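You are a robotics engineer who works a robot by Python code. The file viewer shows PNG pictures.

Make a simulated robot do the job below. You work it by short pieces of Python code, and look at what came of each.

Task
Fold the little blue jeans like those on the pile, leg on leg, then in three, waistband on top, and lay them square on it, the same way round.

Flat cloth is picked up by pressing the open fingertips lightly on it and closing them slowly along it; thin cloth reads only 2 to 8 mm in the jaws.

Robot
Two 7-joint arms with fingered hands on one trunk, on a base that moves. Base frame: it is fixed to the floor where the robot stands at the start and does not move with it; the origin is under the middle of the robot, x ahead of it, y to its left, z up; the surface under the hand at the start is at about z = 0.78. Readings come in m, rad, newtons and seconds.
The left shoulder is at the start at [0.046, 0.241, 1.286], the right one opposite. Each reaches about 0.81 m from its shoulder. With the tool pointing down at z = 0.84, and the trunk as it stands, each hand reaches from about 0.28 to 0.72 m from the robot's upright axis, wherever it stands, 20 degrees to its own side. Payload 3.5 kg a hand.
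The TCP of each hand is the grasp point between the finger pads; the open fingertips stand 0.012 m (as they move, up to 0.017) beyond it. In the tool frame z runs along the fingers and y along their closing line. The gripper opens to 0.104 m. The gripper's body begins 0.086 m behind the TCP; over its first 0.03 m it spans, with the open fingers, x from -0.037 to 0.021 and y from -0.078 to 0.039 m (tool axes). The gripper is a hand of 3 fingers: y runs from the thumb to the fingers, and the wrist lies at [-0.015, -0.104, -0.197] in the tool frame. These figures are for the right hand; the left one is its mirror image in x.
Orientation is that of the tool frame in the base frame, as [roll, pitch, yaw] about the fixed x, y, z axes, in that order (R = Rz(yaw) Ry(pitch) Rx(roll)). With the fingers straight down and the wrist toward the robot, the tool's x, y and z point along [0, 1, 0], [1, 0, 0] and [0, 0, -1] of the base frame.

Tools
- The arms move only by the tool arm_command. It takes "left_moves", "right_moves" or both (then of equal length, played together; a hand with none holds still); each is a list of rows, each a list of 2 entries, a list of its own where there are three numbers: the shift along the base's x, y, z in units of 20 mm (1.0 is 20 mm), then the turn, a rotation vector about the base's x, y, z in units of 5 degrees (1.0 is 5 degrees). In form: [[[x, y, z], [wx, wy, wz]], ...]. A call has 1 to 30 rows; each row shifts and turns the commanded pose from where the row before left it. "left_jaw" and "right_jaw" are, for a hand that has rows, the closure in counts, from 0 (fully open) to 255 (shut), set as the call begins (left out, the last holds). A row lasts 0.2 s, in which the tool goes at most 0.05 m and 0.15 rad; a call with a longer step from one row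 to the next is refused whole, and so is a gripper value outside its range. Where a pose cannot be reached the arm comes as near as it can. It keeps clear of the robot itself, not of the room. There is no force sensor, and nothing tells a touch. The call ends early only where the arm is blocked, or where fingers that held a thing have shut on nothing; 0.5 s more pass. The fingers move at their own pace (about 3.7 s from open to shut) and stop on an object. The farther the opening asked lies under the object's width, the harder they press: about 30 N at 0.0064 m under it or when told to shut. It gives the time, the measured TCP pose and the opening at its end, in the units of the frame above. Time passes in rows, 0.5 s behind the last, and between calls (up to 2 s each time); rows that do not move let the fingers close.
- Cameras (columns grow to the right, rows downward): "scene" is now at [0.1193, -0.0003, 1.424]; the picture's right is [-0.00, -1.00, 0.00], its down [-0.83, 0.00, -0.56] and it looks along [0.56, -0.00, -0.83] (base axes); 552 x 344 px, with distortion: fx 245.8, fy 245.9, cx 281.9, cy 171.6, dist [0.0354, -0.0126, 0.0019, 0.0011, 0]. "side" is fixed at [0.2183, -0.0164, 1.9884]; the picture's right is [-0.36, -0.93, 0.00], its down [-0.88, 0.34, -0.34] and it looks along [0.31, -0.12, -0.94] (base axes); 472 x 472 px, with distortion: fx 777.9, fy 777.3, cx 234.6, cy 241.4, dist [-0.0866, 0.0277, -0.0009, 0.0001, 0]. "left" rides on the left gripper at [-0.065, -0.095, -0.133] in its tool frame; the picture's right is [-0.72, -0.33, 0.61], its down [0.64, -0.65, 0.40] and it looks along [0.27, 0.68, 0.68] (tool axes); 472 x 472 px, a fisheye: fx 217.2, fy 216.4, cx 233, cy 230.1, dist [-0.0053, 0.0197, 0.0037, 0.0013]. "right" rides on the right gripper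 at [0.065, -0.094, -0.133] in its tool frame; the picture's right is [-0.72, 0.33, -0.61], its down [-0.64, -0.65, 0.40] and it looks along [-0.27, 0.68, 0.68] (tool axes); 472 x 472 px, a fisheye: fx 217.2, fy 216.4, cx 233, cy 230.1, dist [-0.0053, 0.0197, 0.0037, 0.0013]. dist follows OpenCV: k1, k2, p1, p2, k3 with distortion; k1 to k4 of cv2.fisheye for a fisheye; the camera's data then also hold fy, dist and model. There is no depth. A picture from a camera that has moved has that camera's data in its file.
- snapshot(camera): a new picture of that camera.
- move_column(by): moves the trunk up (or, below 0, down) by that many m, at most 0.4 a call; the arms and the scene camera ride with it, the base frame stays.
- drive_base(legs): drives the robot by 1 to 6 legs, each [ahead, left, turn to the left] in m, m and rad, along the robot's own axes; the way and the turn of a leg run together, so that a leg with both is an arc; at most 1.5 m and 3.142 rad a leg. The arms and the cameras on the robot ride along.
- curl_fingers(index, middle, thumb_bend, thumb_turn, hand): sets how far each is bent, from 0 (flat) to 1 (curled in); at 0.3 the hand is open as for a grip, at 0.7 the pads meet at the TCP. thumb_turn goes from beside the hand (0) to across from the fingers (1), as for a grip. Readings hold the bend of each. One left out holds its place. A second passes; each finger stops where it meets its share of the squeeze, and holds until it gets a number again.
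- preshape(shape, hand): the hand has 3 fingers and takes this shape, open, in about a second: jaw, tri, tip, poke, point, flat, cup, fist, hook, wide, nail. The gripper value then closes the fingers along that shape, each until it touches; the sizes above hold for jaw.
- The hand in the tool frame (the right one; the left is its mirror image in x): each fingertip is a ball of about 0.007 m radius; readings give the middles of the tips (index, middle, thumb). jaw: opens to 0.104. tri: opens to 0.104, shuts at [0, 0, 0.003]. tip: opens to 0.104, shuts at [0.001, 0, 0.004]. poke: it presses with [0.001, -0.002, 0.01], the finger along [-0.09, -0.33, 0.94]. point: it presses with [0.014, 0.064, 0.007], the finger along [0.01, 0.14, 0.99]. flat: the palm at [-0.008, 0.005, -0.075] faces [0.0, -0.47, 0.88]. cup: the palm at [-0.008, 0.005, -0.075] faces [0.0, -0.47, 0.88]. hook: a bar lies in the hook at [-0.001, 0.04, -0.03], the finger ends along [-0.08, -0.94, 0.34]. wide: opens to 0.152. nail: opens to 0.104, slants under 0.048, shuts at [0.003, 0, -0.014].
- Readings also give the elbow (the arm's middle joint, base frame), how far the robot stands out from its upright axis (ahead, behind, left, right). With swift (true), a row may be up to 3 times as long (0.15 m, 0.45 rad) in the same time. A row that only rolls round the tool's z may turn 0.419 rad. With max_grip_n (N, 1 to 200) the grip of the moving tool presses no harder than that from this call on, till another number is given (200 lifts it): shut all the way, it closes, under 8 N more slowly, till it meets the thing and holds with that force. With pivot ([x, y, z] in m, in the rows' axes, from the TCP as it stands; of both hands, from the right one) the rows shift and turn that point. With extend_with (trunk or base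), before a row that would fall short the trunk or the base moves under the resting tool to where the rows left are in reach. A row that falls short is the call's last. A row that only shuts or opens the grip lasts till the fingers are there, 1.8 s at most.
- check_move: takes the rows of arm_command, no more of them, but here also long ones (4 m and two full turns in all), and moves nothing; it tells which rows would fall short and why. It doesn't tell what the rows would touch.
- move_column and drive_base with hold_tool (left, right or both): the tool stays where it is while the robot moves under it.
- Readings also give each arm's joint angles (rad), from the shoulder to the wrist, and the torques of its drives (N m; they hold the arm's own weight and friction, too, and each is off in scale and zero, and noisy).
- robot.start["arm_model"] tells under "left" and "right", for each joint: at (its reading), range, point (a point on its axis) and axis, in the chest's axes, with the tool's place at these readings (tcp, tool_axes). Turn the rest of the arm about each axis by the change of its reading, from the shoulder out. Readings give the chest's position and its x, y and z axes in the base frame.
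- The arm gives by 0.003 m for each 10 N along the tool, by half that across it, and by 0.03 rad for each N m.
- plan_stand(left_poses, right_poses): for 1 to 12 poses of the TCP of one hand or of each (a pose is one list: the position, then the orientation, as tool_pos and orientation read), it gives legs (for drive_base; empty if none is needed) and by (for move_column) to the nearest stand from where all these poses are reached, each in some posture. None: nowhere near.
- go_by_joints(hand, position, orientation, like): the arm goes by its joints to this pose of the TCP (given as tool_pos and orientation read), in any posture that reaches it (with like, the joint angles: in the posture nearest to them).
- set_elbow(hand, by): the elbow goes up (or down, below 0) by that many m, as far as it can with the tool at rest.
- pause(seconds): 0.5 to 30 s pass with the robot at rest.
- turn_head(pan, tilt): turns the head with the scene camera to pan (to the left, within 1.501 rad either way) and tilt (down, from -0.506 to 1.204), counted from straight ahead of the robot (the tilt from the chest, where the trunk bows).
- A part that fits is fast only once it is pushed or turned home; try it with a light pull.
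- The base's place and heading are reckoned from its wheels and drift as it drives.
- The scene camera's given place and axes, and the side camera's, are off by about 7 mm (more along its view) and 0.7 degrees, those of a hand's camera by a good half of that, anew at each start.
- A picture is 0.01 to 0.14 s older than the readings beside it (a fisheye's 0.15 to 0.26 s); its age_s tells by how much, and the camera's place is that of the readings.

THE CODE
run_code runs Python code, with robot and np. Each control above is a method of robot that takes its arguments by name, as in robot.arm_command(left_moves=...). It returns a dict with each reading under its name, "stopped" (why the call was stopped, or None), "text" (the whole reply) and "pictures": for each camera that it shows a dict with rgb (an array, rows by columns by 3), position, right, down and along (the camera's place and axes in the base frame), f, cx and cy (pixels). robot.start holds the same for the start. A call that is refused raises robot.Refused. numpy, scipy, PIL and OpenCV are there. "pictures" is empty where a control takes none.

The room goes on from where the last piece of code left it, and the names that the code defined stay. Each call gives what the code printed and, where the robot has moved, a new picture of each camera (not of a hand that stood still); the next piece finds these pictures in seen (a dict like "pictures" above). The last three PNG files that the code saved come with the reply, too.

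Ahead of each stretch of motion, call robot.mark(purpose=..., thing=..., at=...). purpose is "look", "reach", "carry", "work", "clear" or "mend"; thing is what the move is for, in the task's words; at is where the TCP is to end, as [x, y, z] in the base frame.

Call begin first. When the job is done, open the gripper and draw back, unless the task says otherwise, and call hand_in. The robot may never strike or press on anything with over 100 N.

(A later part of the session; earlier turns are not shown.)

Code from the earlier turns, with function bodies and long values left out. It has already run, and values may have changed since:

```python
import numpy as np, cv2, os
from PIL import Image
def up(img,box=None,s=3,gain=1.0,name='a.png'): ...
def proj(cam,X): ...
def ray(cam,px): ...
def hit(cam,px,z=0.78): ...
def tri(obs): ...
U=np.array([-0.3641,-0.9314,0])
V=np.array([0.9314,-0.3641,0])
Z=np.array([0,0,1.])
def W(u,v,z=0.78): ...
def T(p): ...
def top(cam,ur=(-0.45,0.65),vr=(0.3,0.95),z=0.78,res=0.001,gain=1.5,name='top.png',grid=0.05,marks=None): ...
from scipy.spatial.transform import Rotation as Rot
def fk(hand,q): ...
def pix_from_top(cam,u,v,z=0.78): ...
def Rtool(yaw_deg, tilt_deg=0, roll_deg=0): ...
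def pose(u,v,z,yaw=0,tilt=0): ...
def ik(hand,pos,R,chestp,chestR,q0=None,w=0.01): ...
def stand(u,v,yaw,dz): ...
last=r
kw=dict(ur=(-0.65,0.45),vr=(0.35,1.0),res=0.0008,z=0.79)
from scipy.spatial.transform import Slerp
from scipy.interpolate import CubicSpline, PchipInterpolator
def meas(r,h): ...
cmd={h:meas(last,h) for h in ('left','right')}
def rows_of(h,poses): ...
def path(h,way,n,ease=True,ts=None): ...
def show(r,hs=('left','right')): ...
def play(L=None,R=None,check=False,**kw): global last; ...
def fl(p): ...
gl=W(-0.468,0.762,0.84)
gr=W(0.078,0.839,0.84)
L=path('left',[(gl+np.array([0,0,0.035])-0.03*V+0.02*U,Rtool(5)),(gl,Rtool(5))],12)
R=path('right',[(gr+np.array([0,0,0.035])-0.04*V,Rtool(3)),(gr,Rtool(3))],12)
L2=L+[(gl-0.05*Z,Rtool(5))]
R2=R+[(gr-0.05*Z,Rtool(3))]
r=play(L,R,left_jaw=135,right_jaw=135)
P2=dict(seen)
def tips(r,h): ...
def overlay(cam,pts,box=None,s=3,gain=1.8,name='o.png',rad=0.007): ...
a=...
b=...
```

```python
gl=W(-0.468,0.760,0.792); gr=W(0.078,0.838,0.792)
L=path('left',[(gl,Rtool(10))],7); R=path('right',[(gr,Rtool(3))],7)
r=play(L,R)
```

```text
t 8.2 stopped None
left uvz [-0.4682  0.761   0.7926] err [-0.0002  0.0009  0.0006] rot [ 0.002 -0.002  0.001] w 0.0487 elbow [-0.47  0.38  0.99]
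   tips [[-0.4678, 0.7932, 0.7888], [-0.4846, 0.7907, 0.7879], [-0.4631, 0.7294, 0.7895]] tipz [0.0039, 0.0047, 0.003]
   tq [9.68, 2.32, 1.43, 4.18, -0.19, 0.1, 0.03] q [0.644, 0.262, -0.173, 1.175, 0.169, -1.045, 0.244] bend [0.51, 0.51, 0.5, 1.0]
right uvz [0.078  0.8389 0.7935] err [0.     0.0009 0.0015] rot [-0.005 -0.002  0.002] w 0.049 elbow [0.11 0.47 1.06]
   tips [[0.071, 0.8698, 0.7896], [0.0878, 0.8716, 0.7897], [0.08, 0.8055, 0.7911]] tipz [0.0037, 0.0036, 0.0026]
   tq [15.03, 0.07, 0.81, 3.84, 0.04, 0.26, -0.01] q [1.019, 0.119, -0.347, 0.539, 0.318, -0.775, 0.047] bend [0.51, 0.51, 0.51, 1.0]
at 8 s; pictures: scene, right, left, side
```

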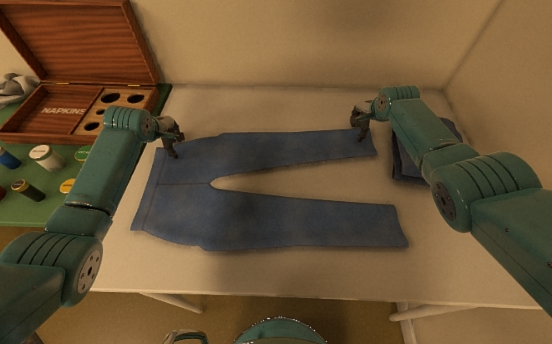

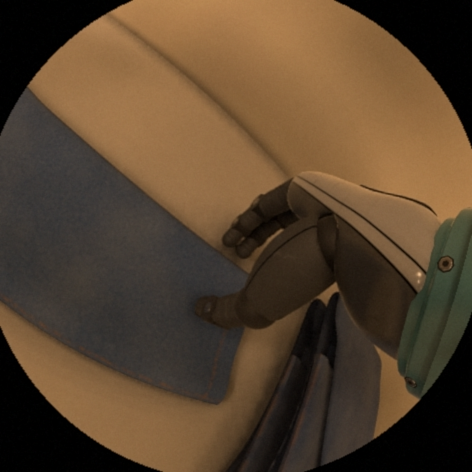

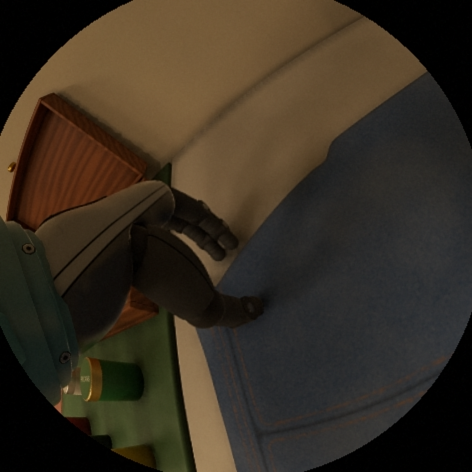

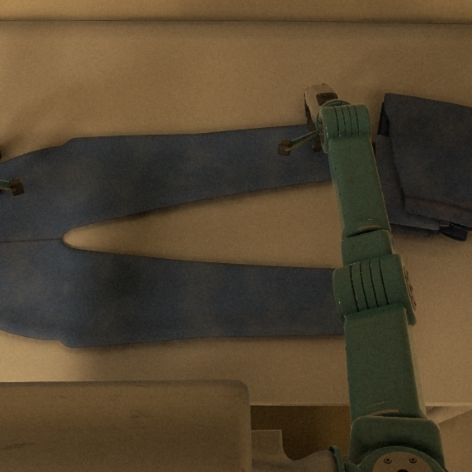

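```python
P3=dict(seen)
L=path('left',[(gl-0.0025*Z,Rtool(10))],1); R=path('right',[(gr-0.0025*Z,Rtool(3))],1)
r=play(L,R)
def handviews(name='o.png',s=3.2,cams=None):
    c=cams or {h:robot.snapshot(camera=h)['pictures'][h] for h in ('left','right')}
    ims=[]
    if 'left' in c: ims.append(overlay(c['left'],[],box=(150,140,380,440),s=s,gain=2.6,name=None))
    if 'right' in c: ims.append(overlay(c['right'],[],box=(120,140,350,440),s=s,gain=1.8,name=None))
    Image.fromarray(np.hstack(ims)).save(name); return c
handviews();
```

```text
t 8.9 stopped None
left uvz [-0.4681  0.7616  0.7928] err [-0.0001  0.0015  0.0033] rot [-0.    -0.002  0.001] w 0.049 elbow [-0.47  0.38  0.99]
   tips [[-0.4677, 0.7937, 0.7889], [-0.4845, 0.7913, 0.7881], [-0.463, 0.73, 0.7898]] tipz [0.0039, 0.0047, 0.003]
   tq [8.35, 2.3, 1.16, 2.63, -0.03, -0.11, -0.09] q [0.649, 0.262, -0.173, 1.168, 0.169, -1.045, 0.244] bend [0.51, 0.51, 0.52, 1.0]
right uvz [0.0773 0.8389 0.7931] err [-0.0007  0.0009  0.0036] rot [-0.005 -0.002  0.004] w 0.049 elbow [0.11 0.47 1.06]
   tips [[0.0702, 0.8698, 0.7892], [0.0869, 0.8716, 0.7893], [0.0793, 0.8055, 0.7907]] tipz [0.0037, 0.0036, 0.0026]
   tq [12.38, 0.63, 0.42, 3.26, 0.04, 0.03, 0.07] q [1.025, 0.115, -0.346, 0.525, 0.318, -0.768, 0.044] bend [0.51, 0.51, 0.51, 1.0]
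at 9 s; pictures: scene, side, o.png
```

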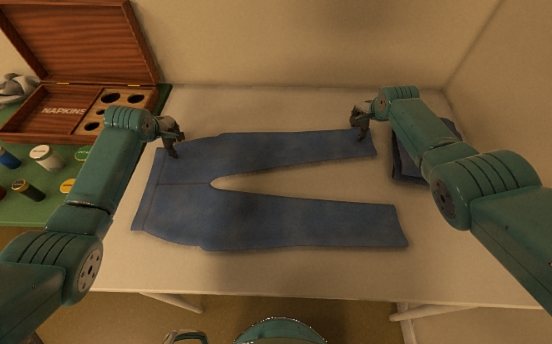

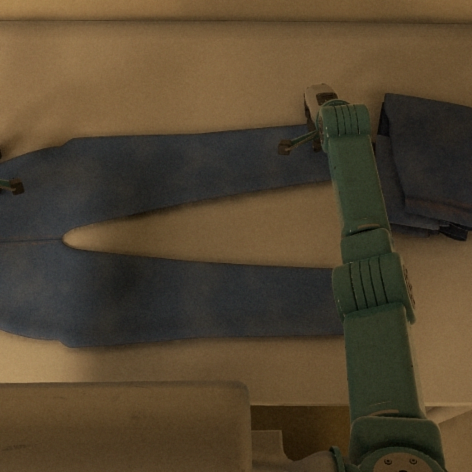

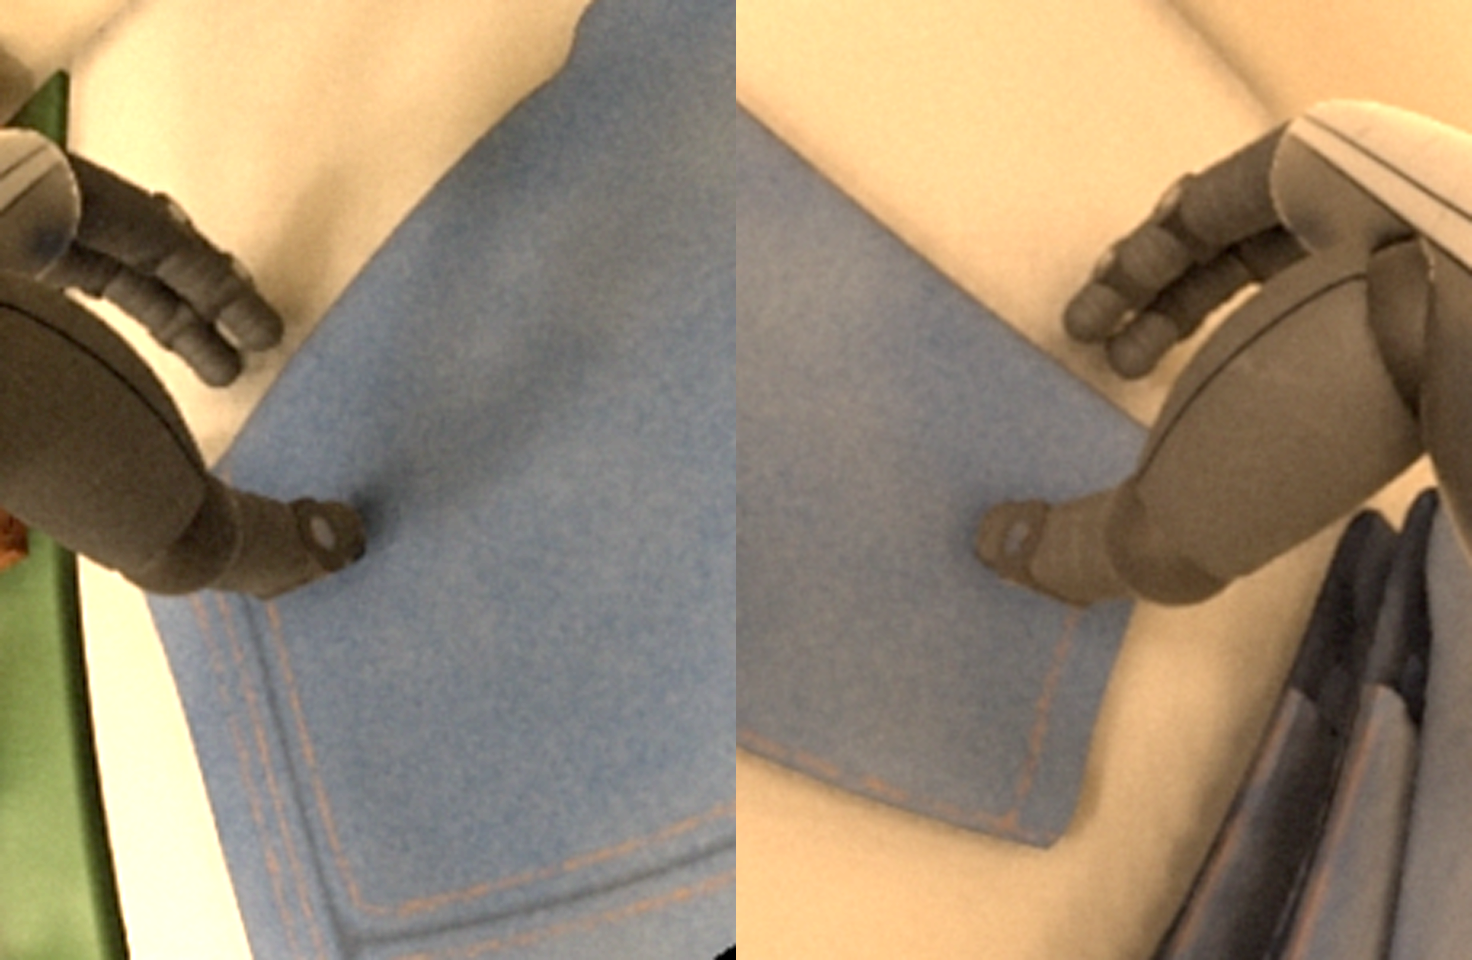

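```python
robot.mark(purpose='work',thing='far leg of the little blue jeans',at=fl(gr-0.022*V))
def lin(h,d,n,R=None):
    return path(h,[(cmd[h][0]+d,cmd[h][1] if R is None else R)],n,ease=False)
def hold(Pth,n): return Pth+[Pth[-1]]*n
L=hold(lin('left',-0.022*cmd['left'][1][:,1]+0.001*Z,9),2); R=hold(lin('right',-0.022*cmd['right'][1][:,1]+0.001*Z,9),2)
r=play(L,R,left_jaw=255,right_jaw=255)
handviews();
```

```text
t 11.5 stopped None
left uvz [-0.4644  0.7405  0.7934] err [-0.0002  0.0021  0.0029] rot [ 0.007 -0.002  0.001] w 0.0 elbow [-0.47  0.36  0.98]
   tips [[-0.4587, 0.7454, 0.788], [-0.4748, 0.7432, 0.7883], [-0.4627, 0.7295, 0.7893]] tipz [0.0054, 0.0051, 0.004]
   tq [6.4, 2.92, 1.31, 2.44, -0.25, -0.39, -0.03] q [0.56, 0.274, -0.162, 1.307, 0.161, -1.089, 0.269] bend [0.69, 0.7, 0.69, 1.0]
right uvz [0.0773 0.8176 0.7944] err [-0.0019  0.0015  0.0039] rot [-0.002 -0.     0.004] w 0.0 elbow [0.13 0.44 1.03]
   tips [[0.0739, 0.8208, 0.7909], [0.0889, 0.8199, 0.789], [0.0788, 0.8063, 0.7906]] tipz [0.0035, 0.0054, 0.0038]
   tq [11.26, 1.87, 1.06, 3.0, -0.26, -0.12, -0.02] q [0.876, 0.171, -0.346, 0.826, 0.288, -0.895, 0.115] bend [0.68, 0.71, 0.7, 1.0]
at 12 s; pictures: scene, right, left, side, o.png
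```

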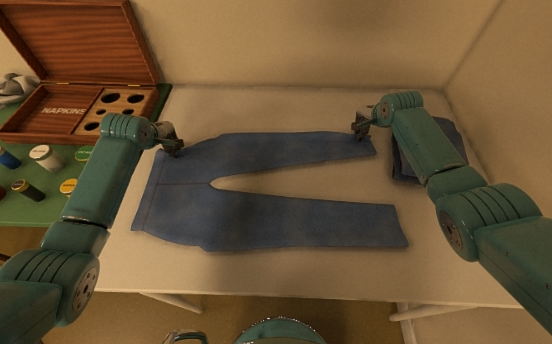

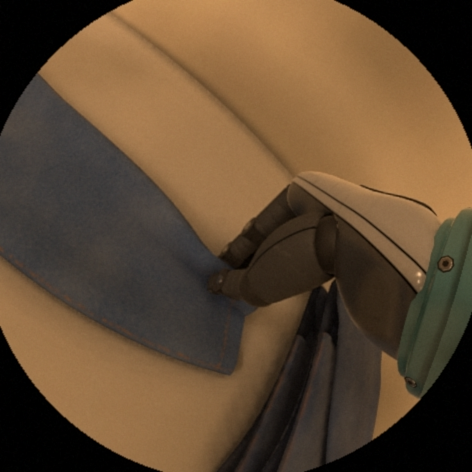

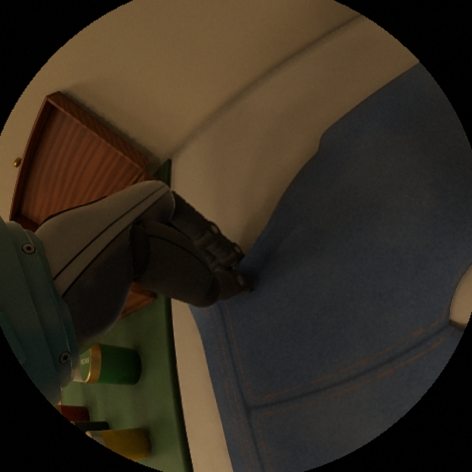

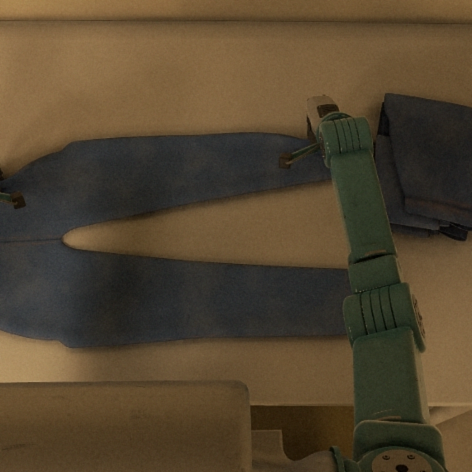

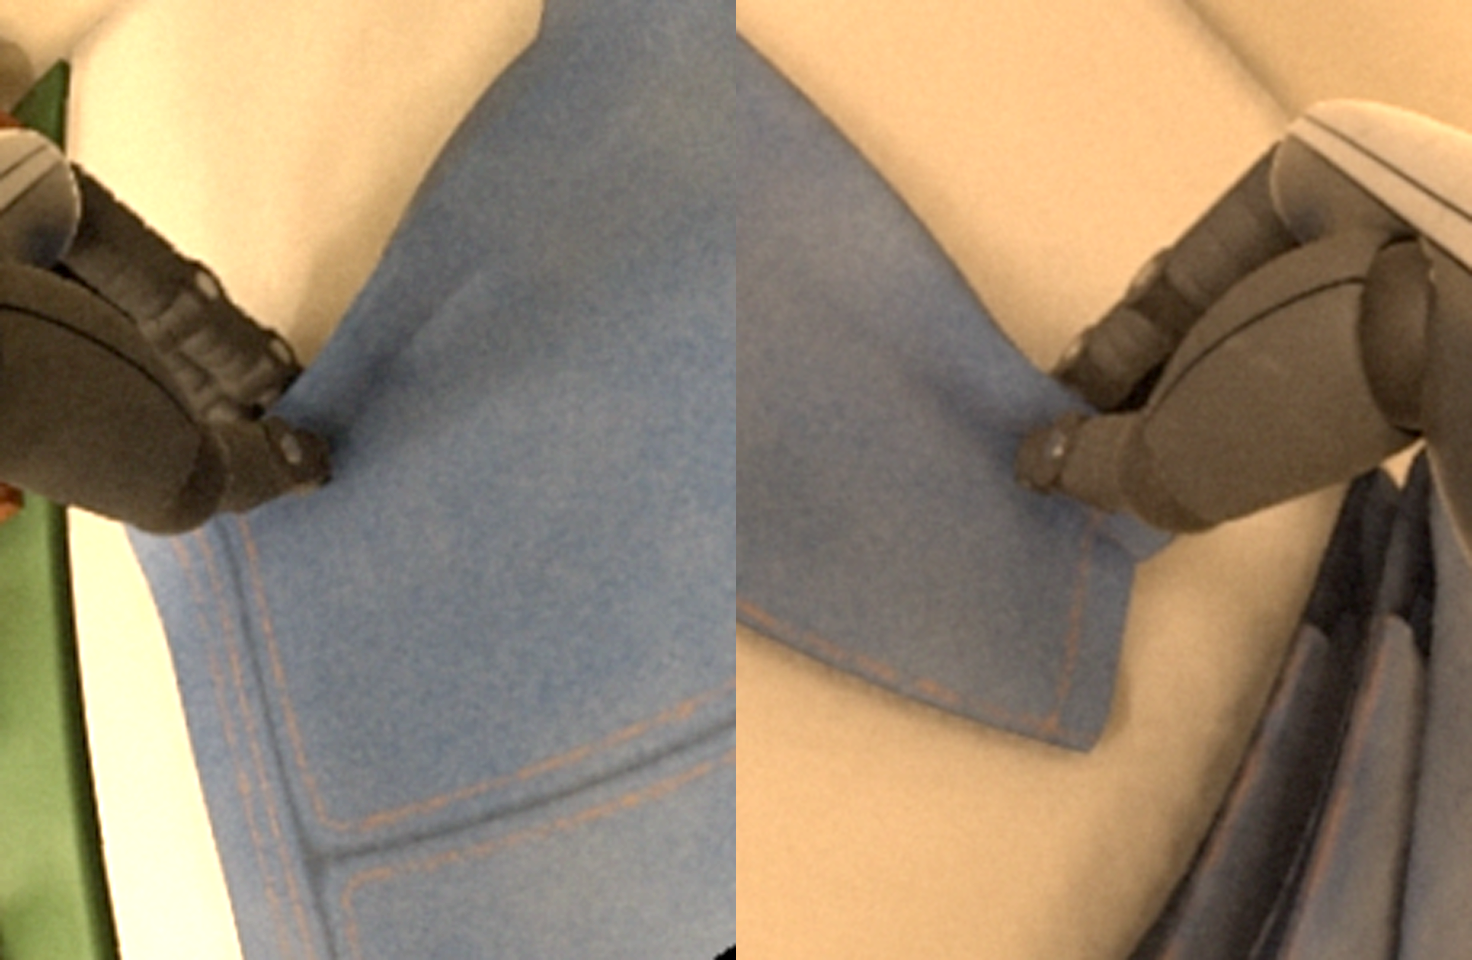

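```python
ax0=W(-0.483,0.634,0.793); ax1=W(0.125,0.663,0.793); A=(ax1-ax0)/np.linalg.norm(ax1-ax0); N=np.cross(Z,A)
def sd(p): return (p-ax0)@A,(p-ax0)@N
sl_,dl=sd(cmd['left'][0]); sr_,dr=sd(cmd['right'][0]); print(sl_,dl,sr_,dr)
def arc(s,d0,h,d1,yaw0,yaw1,a,zend=0.02,tilt=38):
    f=a/180; c=np.cos(np.radians(a)); sn=np.sin(np.radians(a))
    d=(d0 if c>0 else d1)*c
    return ax0+s*A+d*N+(h*sn+zend*max(0,2*f-1)**2)*Z, Rtool(yaw0+(yaw1-yaw0)*min(1,2*f),tilt*f**1.2)
def ease(n,k=0.6):
    s=np.arange(1,n+1)/n; return (1-k)*s+k*s*s*(3-2*s)
angs=85*ease(11)
L=[arc(sl_,dl,0.097,0.10,10,3,a) for a in angs]; R=[arc(sr_,dr,0.14,0.15,3,3,a) for a in angs]
robot.mark(purpose='work',thing='far leg of the little blue jeans',at=fl(arc(sr_,dr,0.14,0.15,3,3,180)[0]))
r=play(L,R)
up(robot.snapshot(camera='scene')['pictures']['scene']['rgb'],box=(80,40,480,300),s=3.4,gain=1.8,name='s.png')
```

```text
0.023770489494817547 0.10332377020897508 0.5702068336403396 0.15504736508883515
t 14.5 stopped None
left uvz [-0.4598  0.645   0.8886] err [-0.0001  0.0008 -0.001 ] rot [ 0.003  0.    -0.002] w 0.0 elbow [-0.51  0.23  0.95]
   tips [[-0.4537, 0.6505, 0.8844], [-0.4699, 0.6501, 0.8849], [-0.4593, 0.6361, 0.883]] tipz [0.0054, 0.0051, 0.003]
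   tq [6.75, 5.42, 3.22, 4.87, -0.34, 0.79, -0.07] q [0.124, 0.415, -0.023, 2.08, 0.223, -1.148, 0.276] bend [0.68, 0.7, 0.69, 1.0]
right uvz [0.0846 0.6752 0.9322] err [-0.0013  0.0005 -0.0003] rot [-0.001  0.002 -0.003] w 0.0 elbow [0.21 0.3  0.96]
   tips [[0.0782, 0.6803, 0.9299], [0.0959, 0.6764, 0.9276], [0.0847, 0.6669, 0.9268]] tipz [0.0037, 0.0046, 0.003]
   tq [9.51, 3.18, 3.18, 4.5, -0.36, 0.52, -0.01] q [0.321, 0.426, -0.209, 2.108, 0.204, -1.312, 0.372] bend [0.69, 0.71, 0.69, 1.0]
at 15 s; pictures: scene, right, left, side, s.png
```

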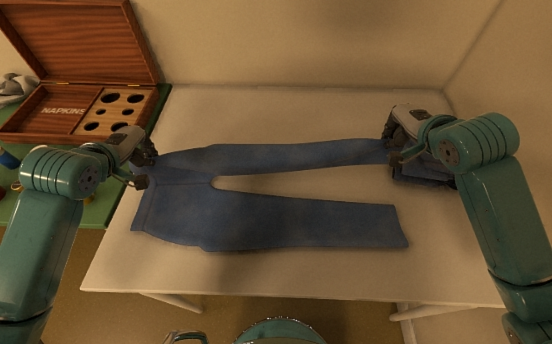

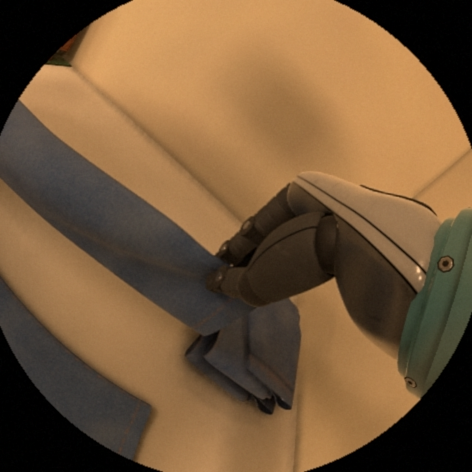

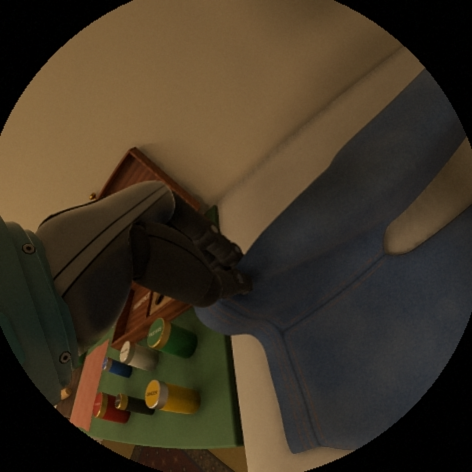

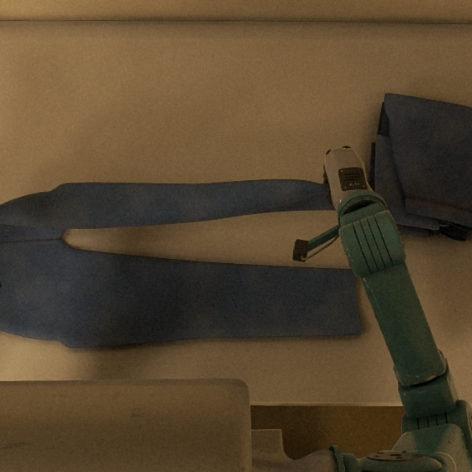

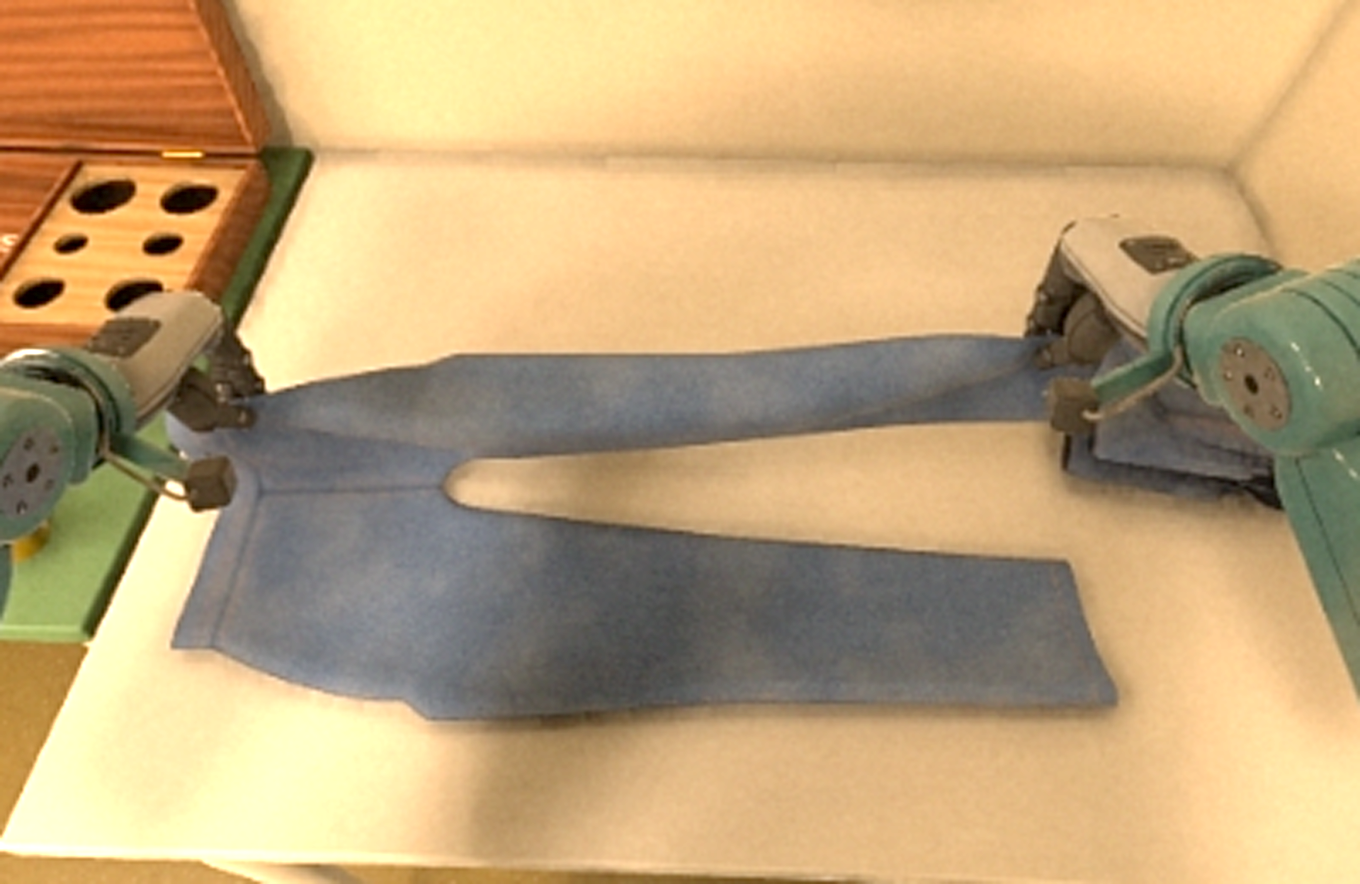

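```python
P4=dict(seen)
up(P4['left']['rgb'],box=(150,0,472,472),s=2.6,gain=2.4,name='l.png');up(P4['right']['rgb'],box=(0,50,330,472),s=2.6,gain=1.7,name='r.png');up(P4['side']['rgb'],box=(0,100,472,380),s=3,gain=2.2,name='s.png')
```

```text
at 15 s; pictures: l.png, r.png, s.png
```

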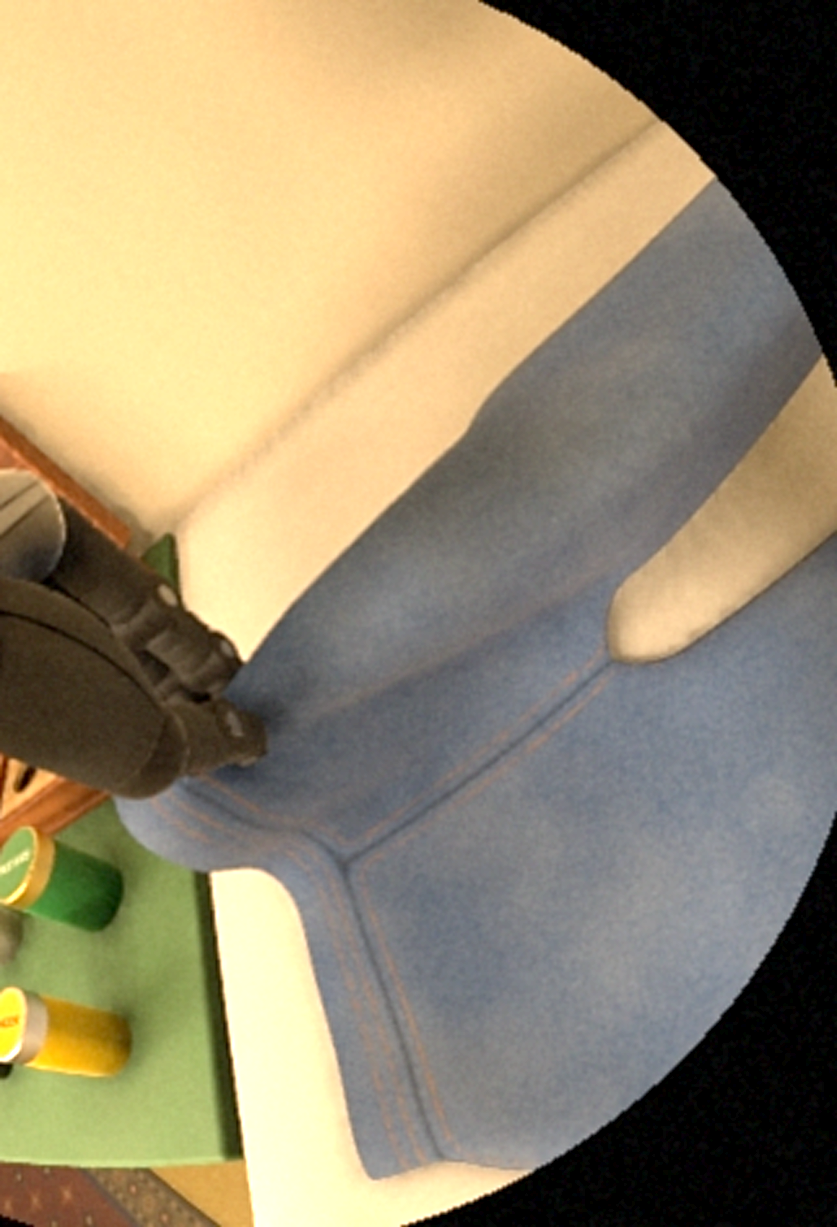

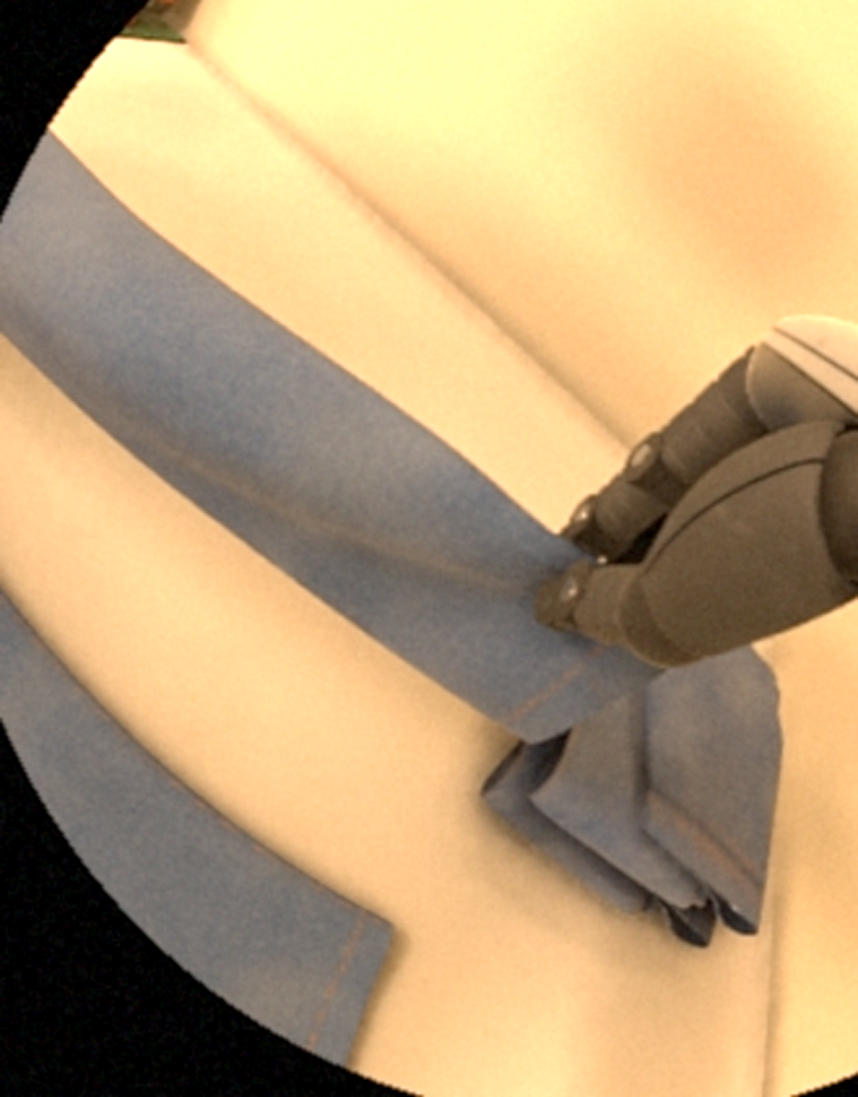

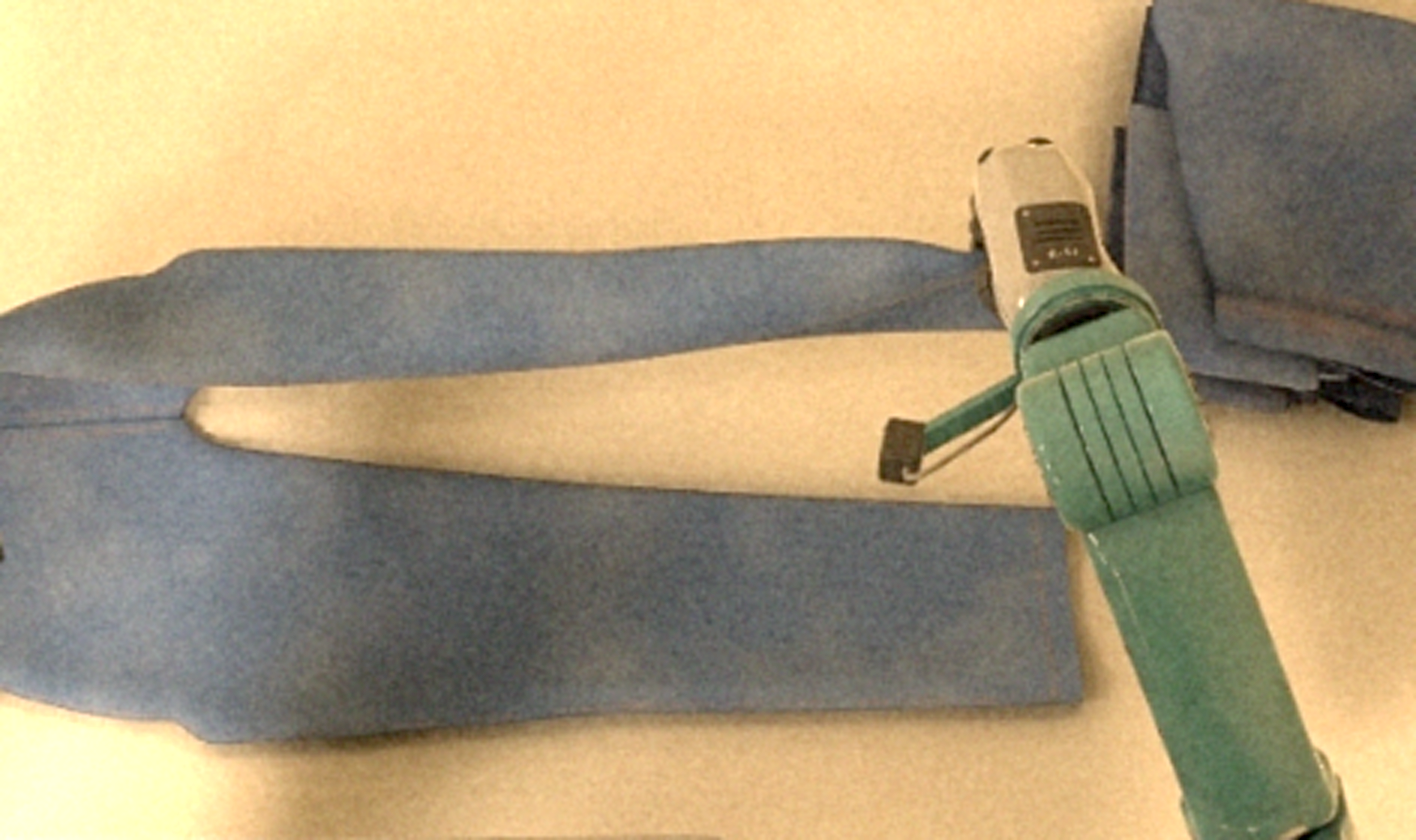

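```python
for n,o in {'hip':[(P4['side'],(61.7,183.4)),(P4['scene'],(213.4,143.7)),(P4['left'],(338.2,152.8))],
 'hip0':[(P2['side'],(72.5,138.5)),(P2['scene'],(221.5,133)),(P2['left'],(338.5,168))],
 'crotch':[(P4['side'],(61.7,238)),(P4['scene'],(210.5,182.8)),(P4['left'],(383.6,249.7))],
 'knee':[(P4['side'],(197,184)),(P4['scene'],(294,143.5)),(P4['right'],(52,132))],
 'hem_in':[(P4['scene'],(392,163.5)),(P4['right'],(204,335))]}.items():
    X,e=tri(o); print(n,np.round(T(X),3),np.round(sd(X),3),e)
```

```text
hip [-0.331  0.696  0.886] [0.155 0.055] [array([1.3, 1.4]), array([ 0. , -0.3]), array([-2.6,  0.3])]
hip0 [-0.343  0.819  0.799] [0.148 0.178] [array([-0.9,  1.3]), array([ 0.9, -1.2]), array([0. , 2.1])]
crotch [-0.348  0.639  0.796] [ 0.135 -0.001] [array([-0.5,  0.9]), array([ 0.6, -1.7]), array([1.6, 3. ])]
knee [-0.125  0.685  0.903] [0.36  0.034] [array([-2.2,  2.5]), array([ 0.6, -0.6]), array([3.2, 0.2])]
hem_in [0.129 0.668 0.846] [0.613 0.005] [array([ 0.1, -0. ]), array([-0.1, -0. ])]
at 15 s; pictures: none, as the robot has not moved
```

```python
def AP(s,d,z): 
    p=ax0+s*A+d*N; p[2]=z; return p
L=path('left',[(AP(sl_-0.002,-0.025,0.897),Rtool(3,30)),(AP(sl_-0.003,-0.062,0.877),Rtool(3,42))],8)
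R=path('right',[(AP(sr_+0.003,-0.04,0.945),Rtool(3,30)),(AP(sr_+0.005,-0.093,0.918),Rtool(3,42))],8)
r=play(L,R)
def views(boxes={'scene':(80,40,480,300),'side':(0,100,472,380)}):
    c={}
    for k,b in boxes.items():
        c[k]=robot.snapshot(camera=k)['pictures'][k]
        up(c[k]['rgb'],box=b,s=3.2 if k=='scene' else 3,gain=1.8 if k=='scene' else 2.2,name=k+'.png')
    return c
c=views()
```

```text
t 17.3 stopped None
left uvz [-0.4589  0.5735  0.8763] err [ 0.0004  0.0004 -0.0007] rot [ 0.001  0.003 -0.004] w 0.0 elbow [-0.46  0.08  0.96]
   tips [[-0.4528, 0.5802, 0.8748], [-0.469, 0.5798, 0.8756], [-0.4587, 0.568, 0.8673]] tipz [0.0054, 0.0051, 0.003]
   tq [0.62, 2.69, 3.29, 5.42, -0.34, 0.85, -0.09] q [-0.405, 0.241, 0.113, 2.164, -0.002, -0.284, 0.269] bend [0.68, 0.7, 0.69, 1.0]
right uvz [0.0942 0.5681 0.9173] err [-0.0017 -0.0004 -0.0007] rot [-0.001  0.001  0.005] w 0.0 elbow [0.19 0.09 0.96]
   tips [[0.0885, 0.5741, 0.9158], [0.1055, 0.5714, 0.9135], [0.0942, 0.5631, 0.9088]] tipz [0.0053, 0.0046, 0.003]
   tq [1.18, 2.54, 3.45, 5.64, -0.52, 0.56, -0.07] q [-0.436, 0.312, -0.021, 2.358, -0.204, -0.445, 0.464] bend [0.69, 0.71, 0.69, 1.0]
at 18 s; pictures: scene, right, left, side, scene.png, side.png
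```

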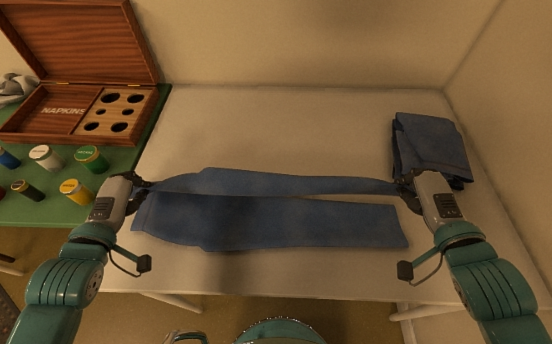

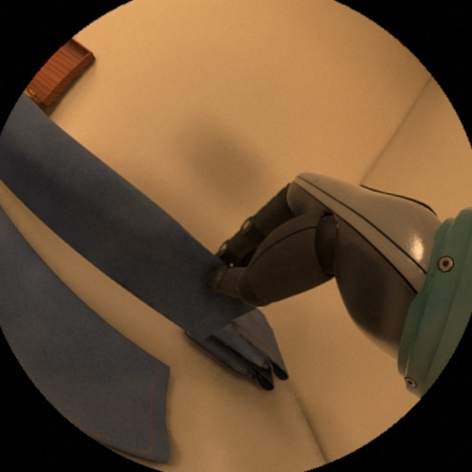

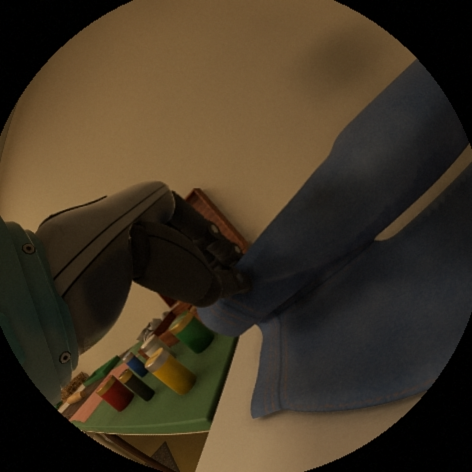

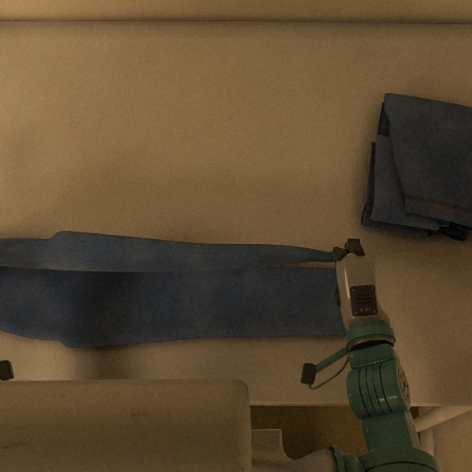

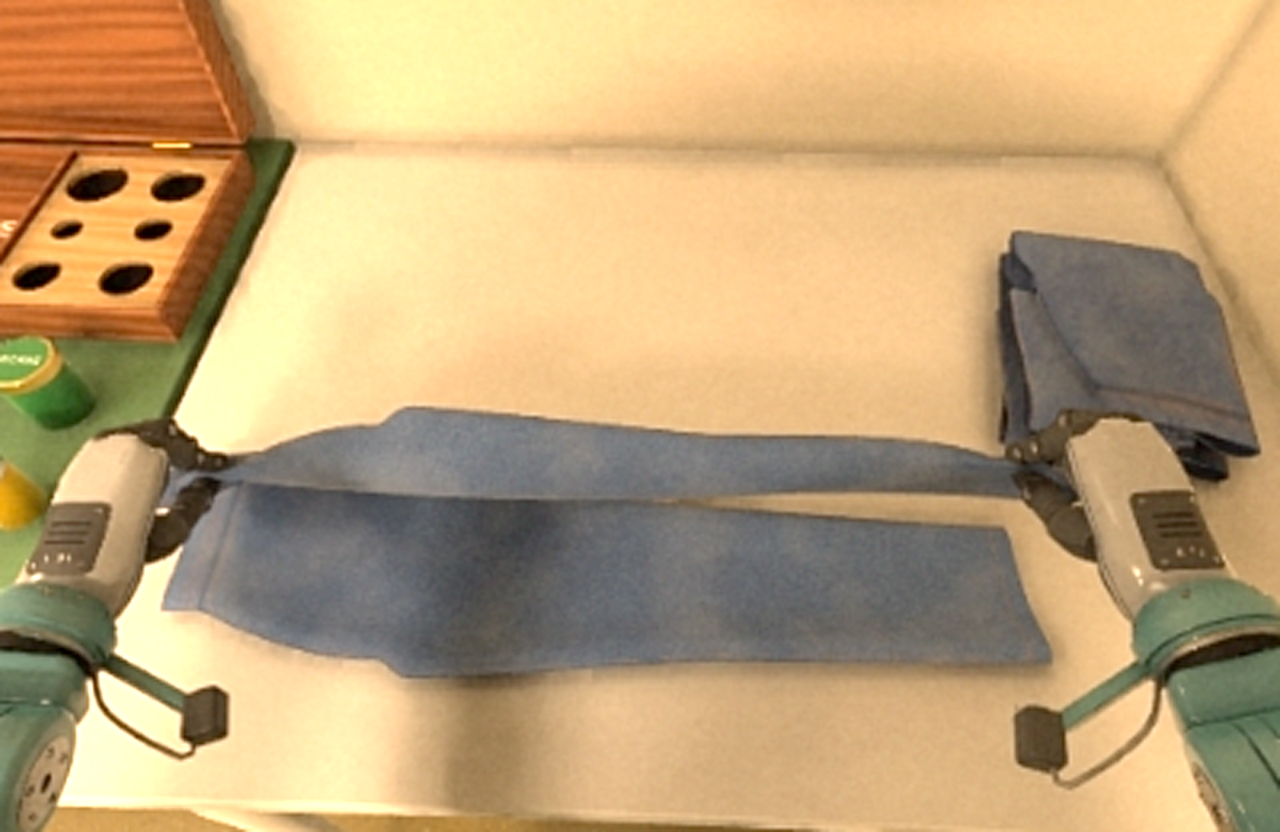

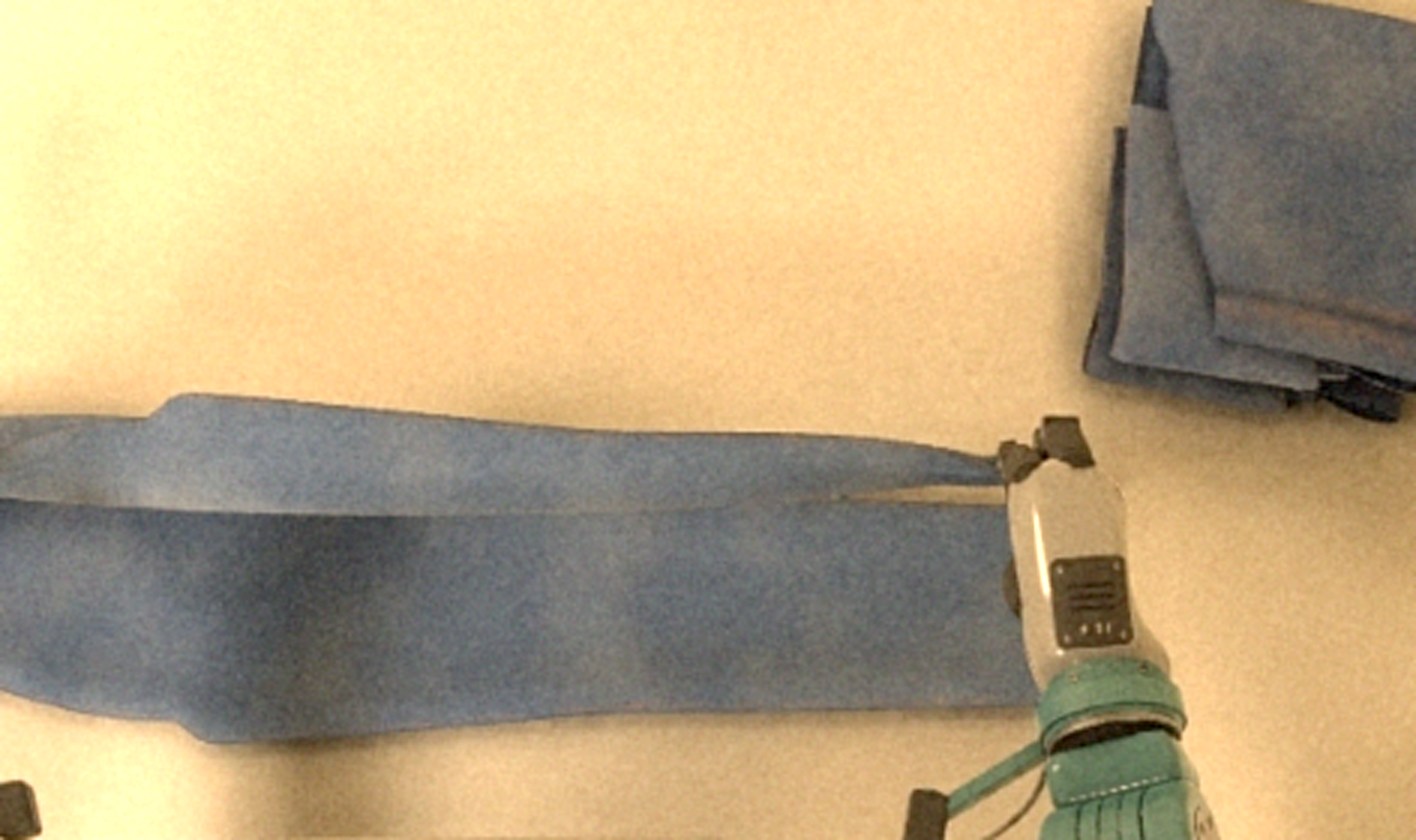

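```python
P5=dict(seen)
for n,o in {'hip':[(P5['side'],(61.5,231.3)),(P5['scene'],(80+403/3.2-.5,40+407/3.2-.5)),(P5['left'],(341,134))],
 'knee':[(P5['side'],(197,243)),(P5['scene'],(80+690/3.2,40+433/3.2)),(P5['right'],(50,119))]}.items():
    X,e=tri(o); print(n,np.round(T(X),3),np.round(sd(X),3),e)
up(P5['left']['rgb'],box=(150,30,472,450),s=3,gain=2.6,name='l.png');up(P5['right']['rgb'],box=(0,50,330,472),s=3,gain=1.9,name='r.png')
up(P5['scene']['rgb'],box=(100,150,260,260),s=8,gain=2.2,name='s.png')
```

```text
hip [-0.323  0.608  0.906] [ 0.159 -0.033] [array([-0.4,  1.9]), array([2.9, 0.3]), array([-6.8,  1.7])]
knee [-0.124  0.587  0.909] [ 0.356 -0.064] [array([-3. ,  3.3]), array([ 0.2, -0.3]), array([5.3, 2.4])]
at 18 s; pictures: l.png, r.png, s.png
```

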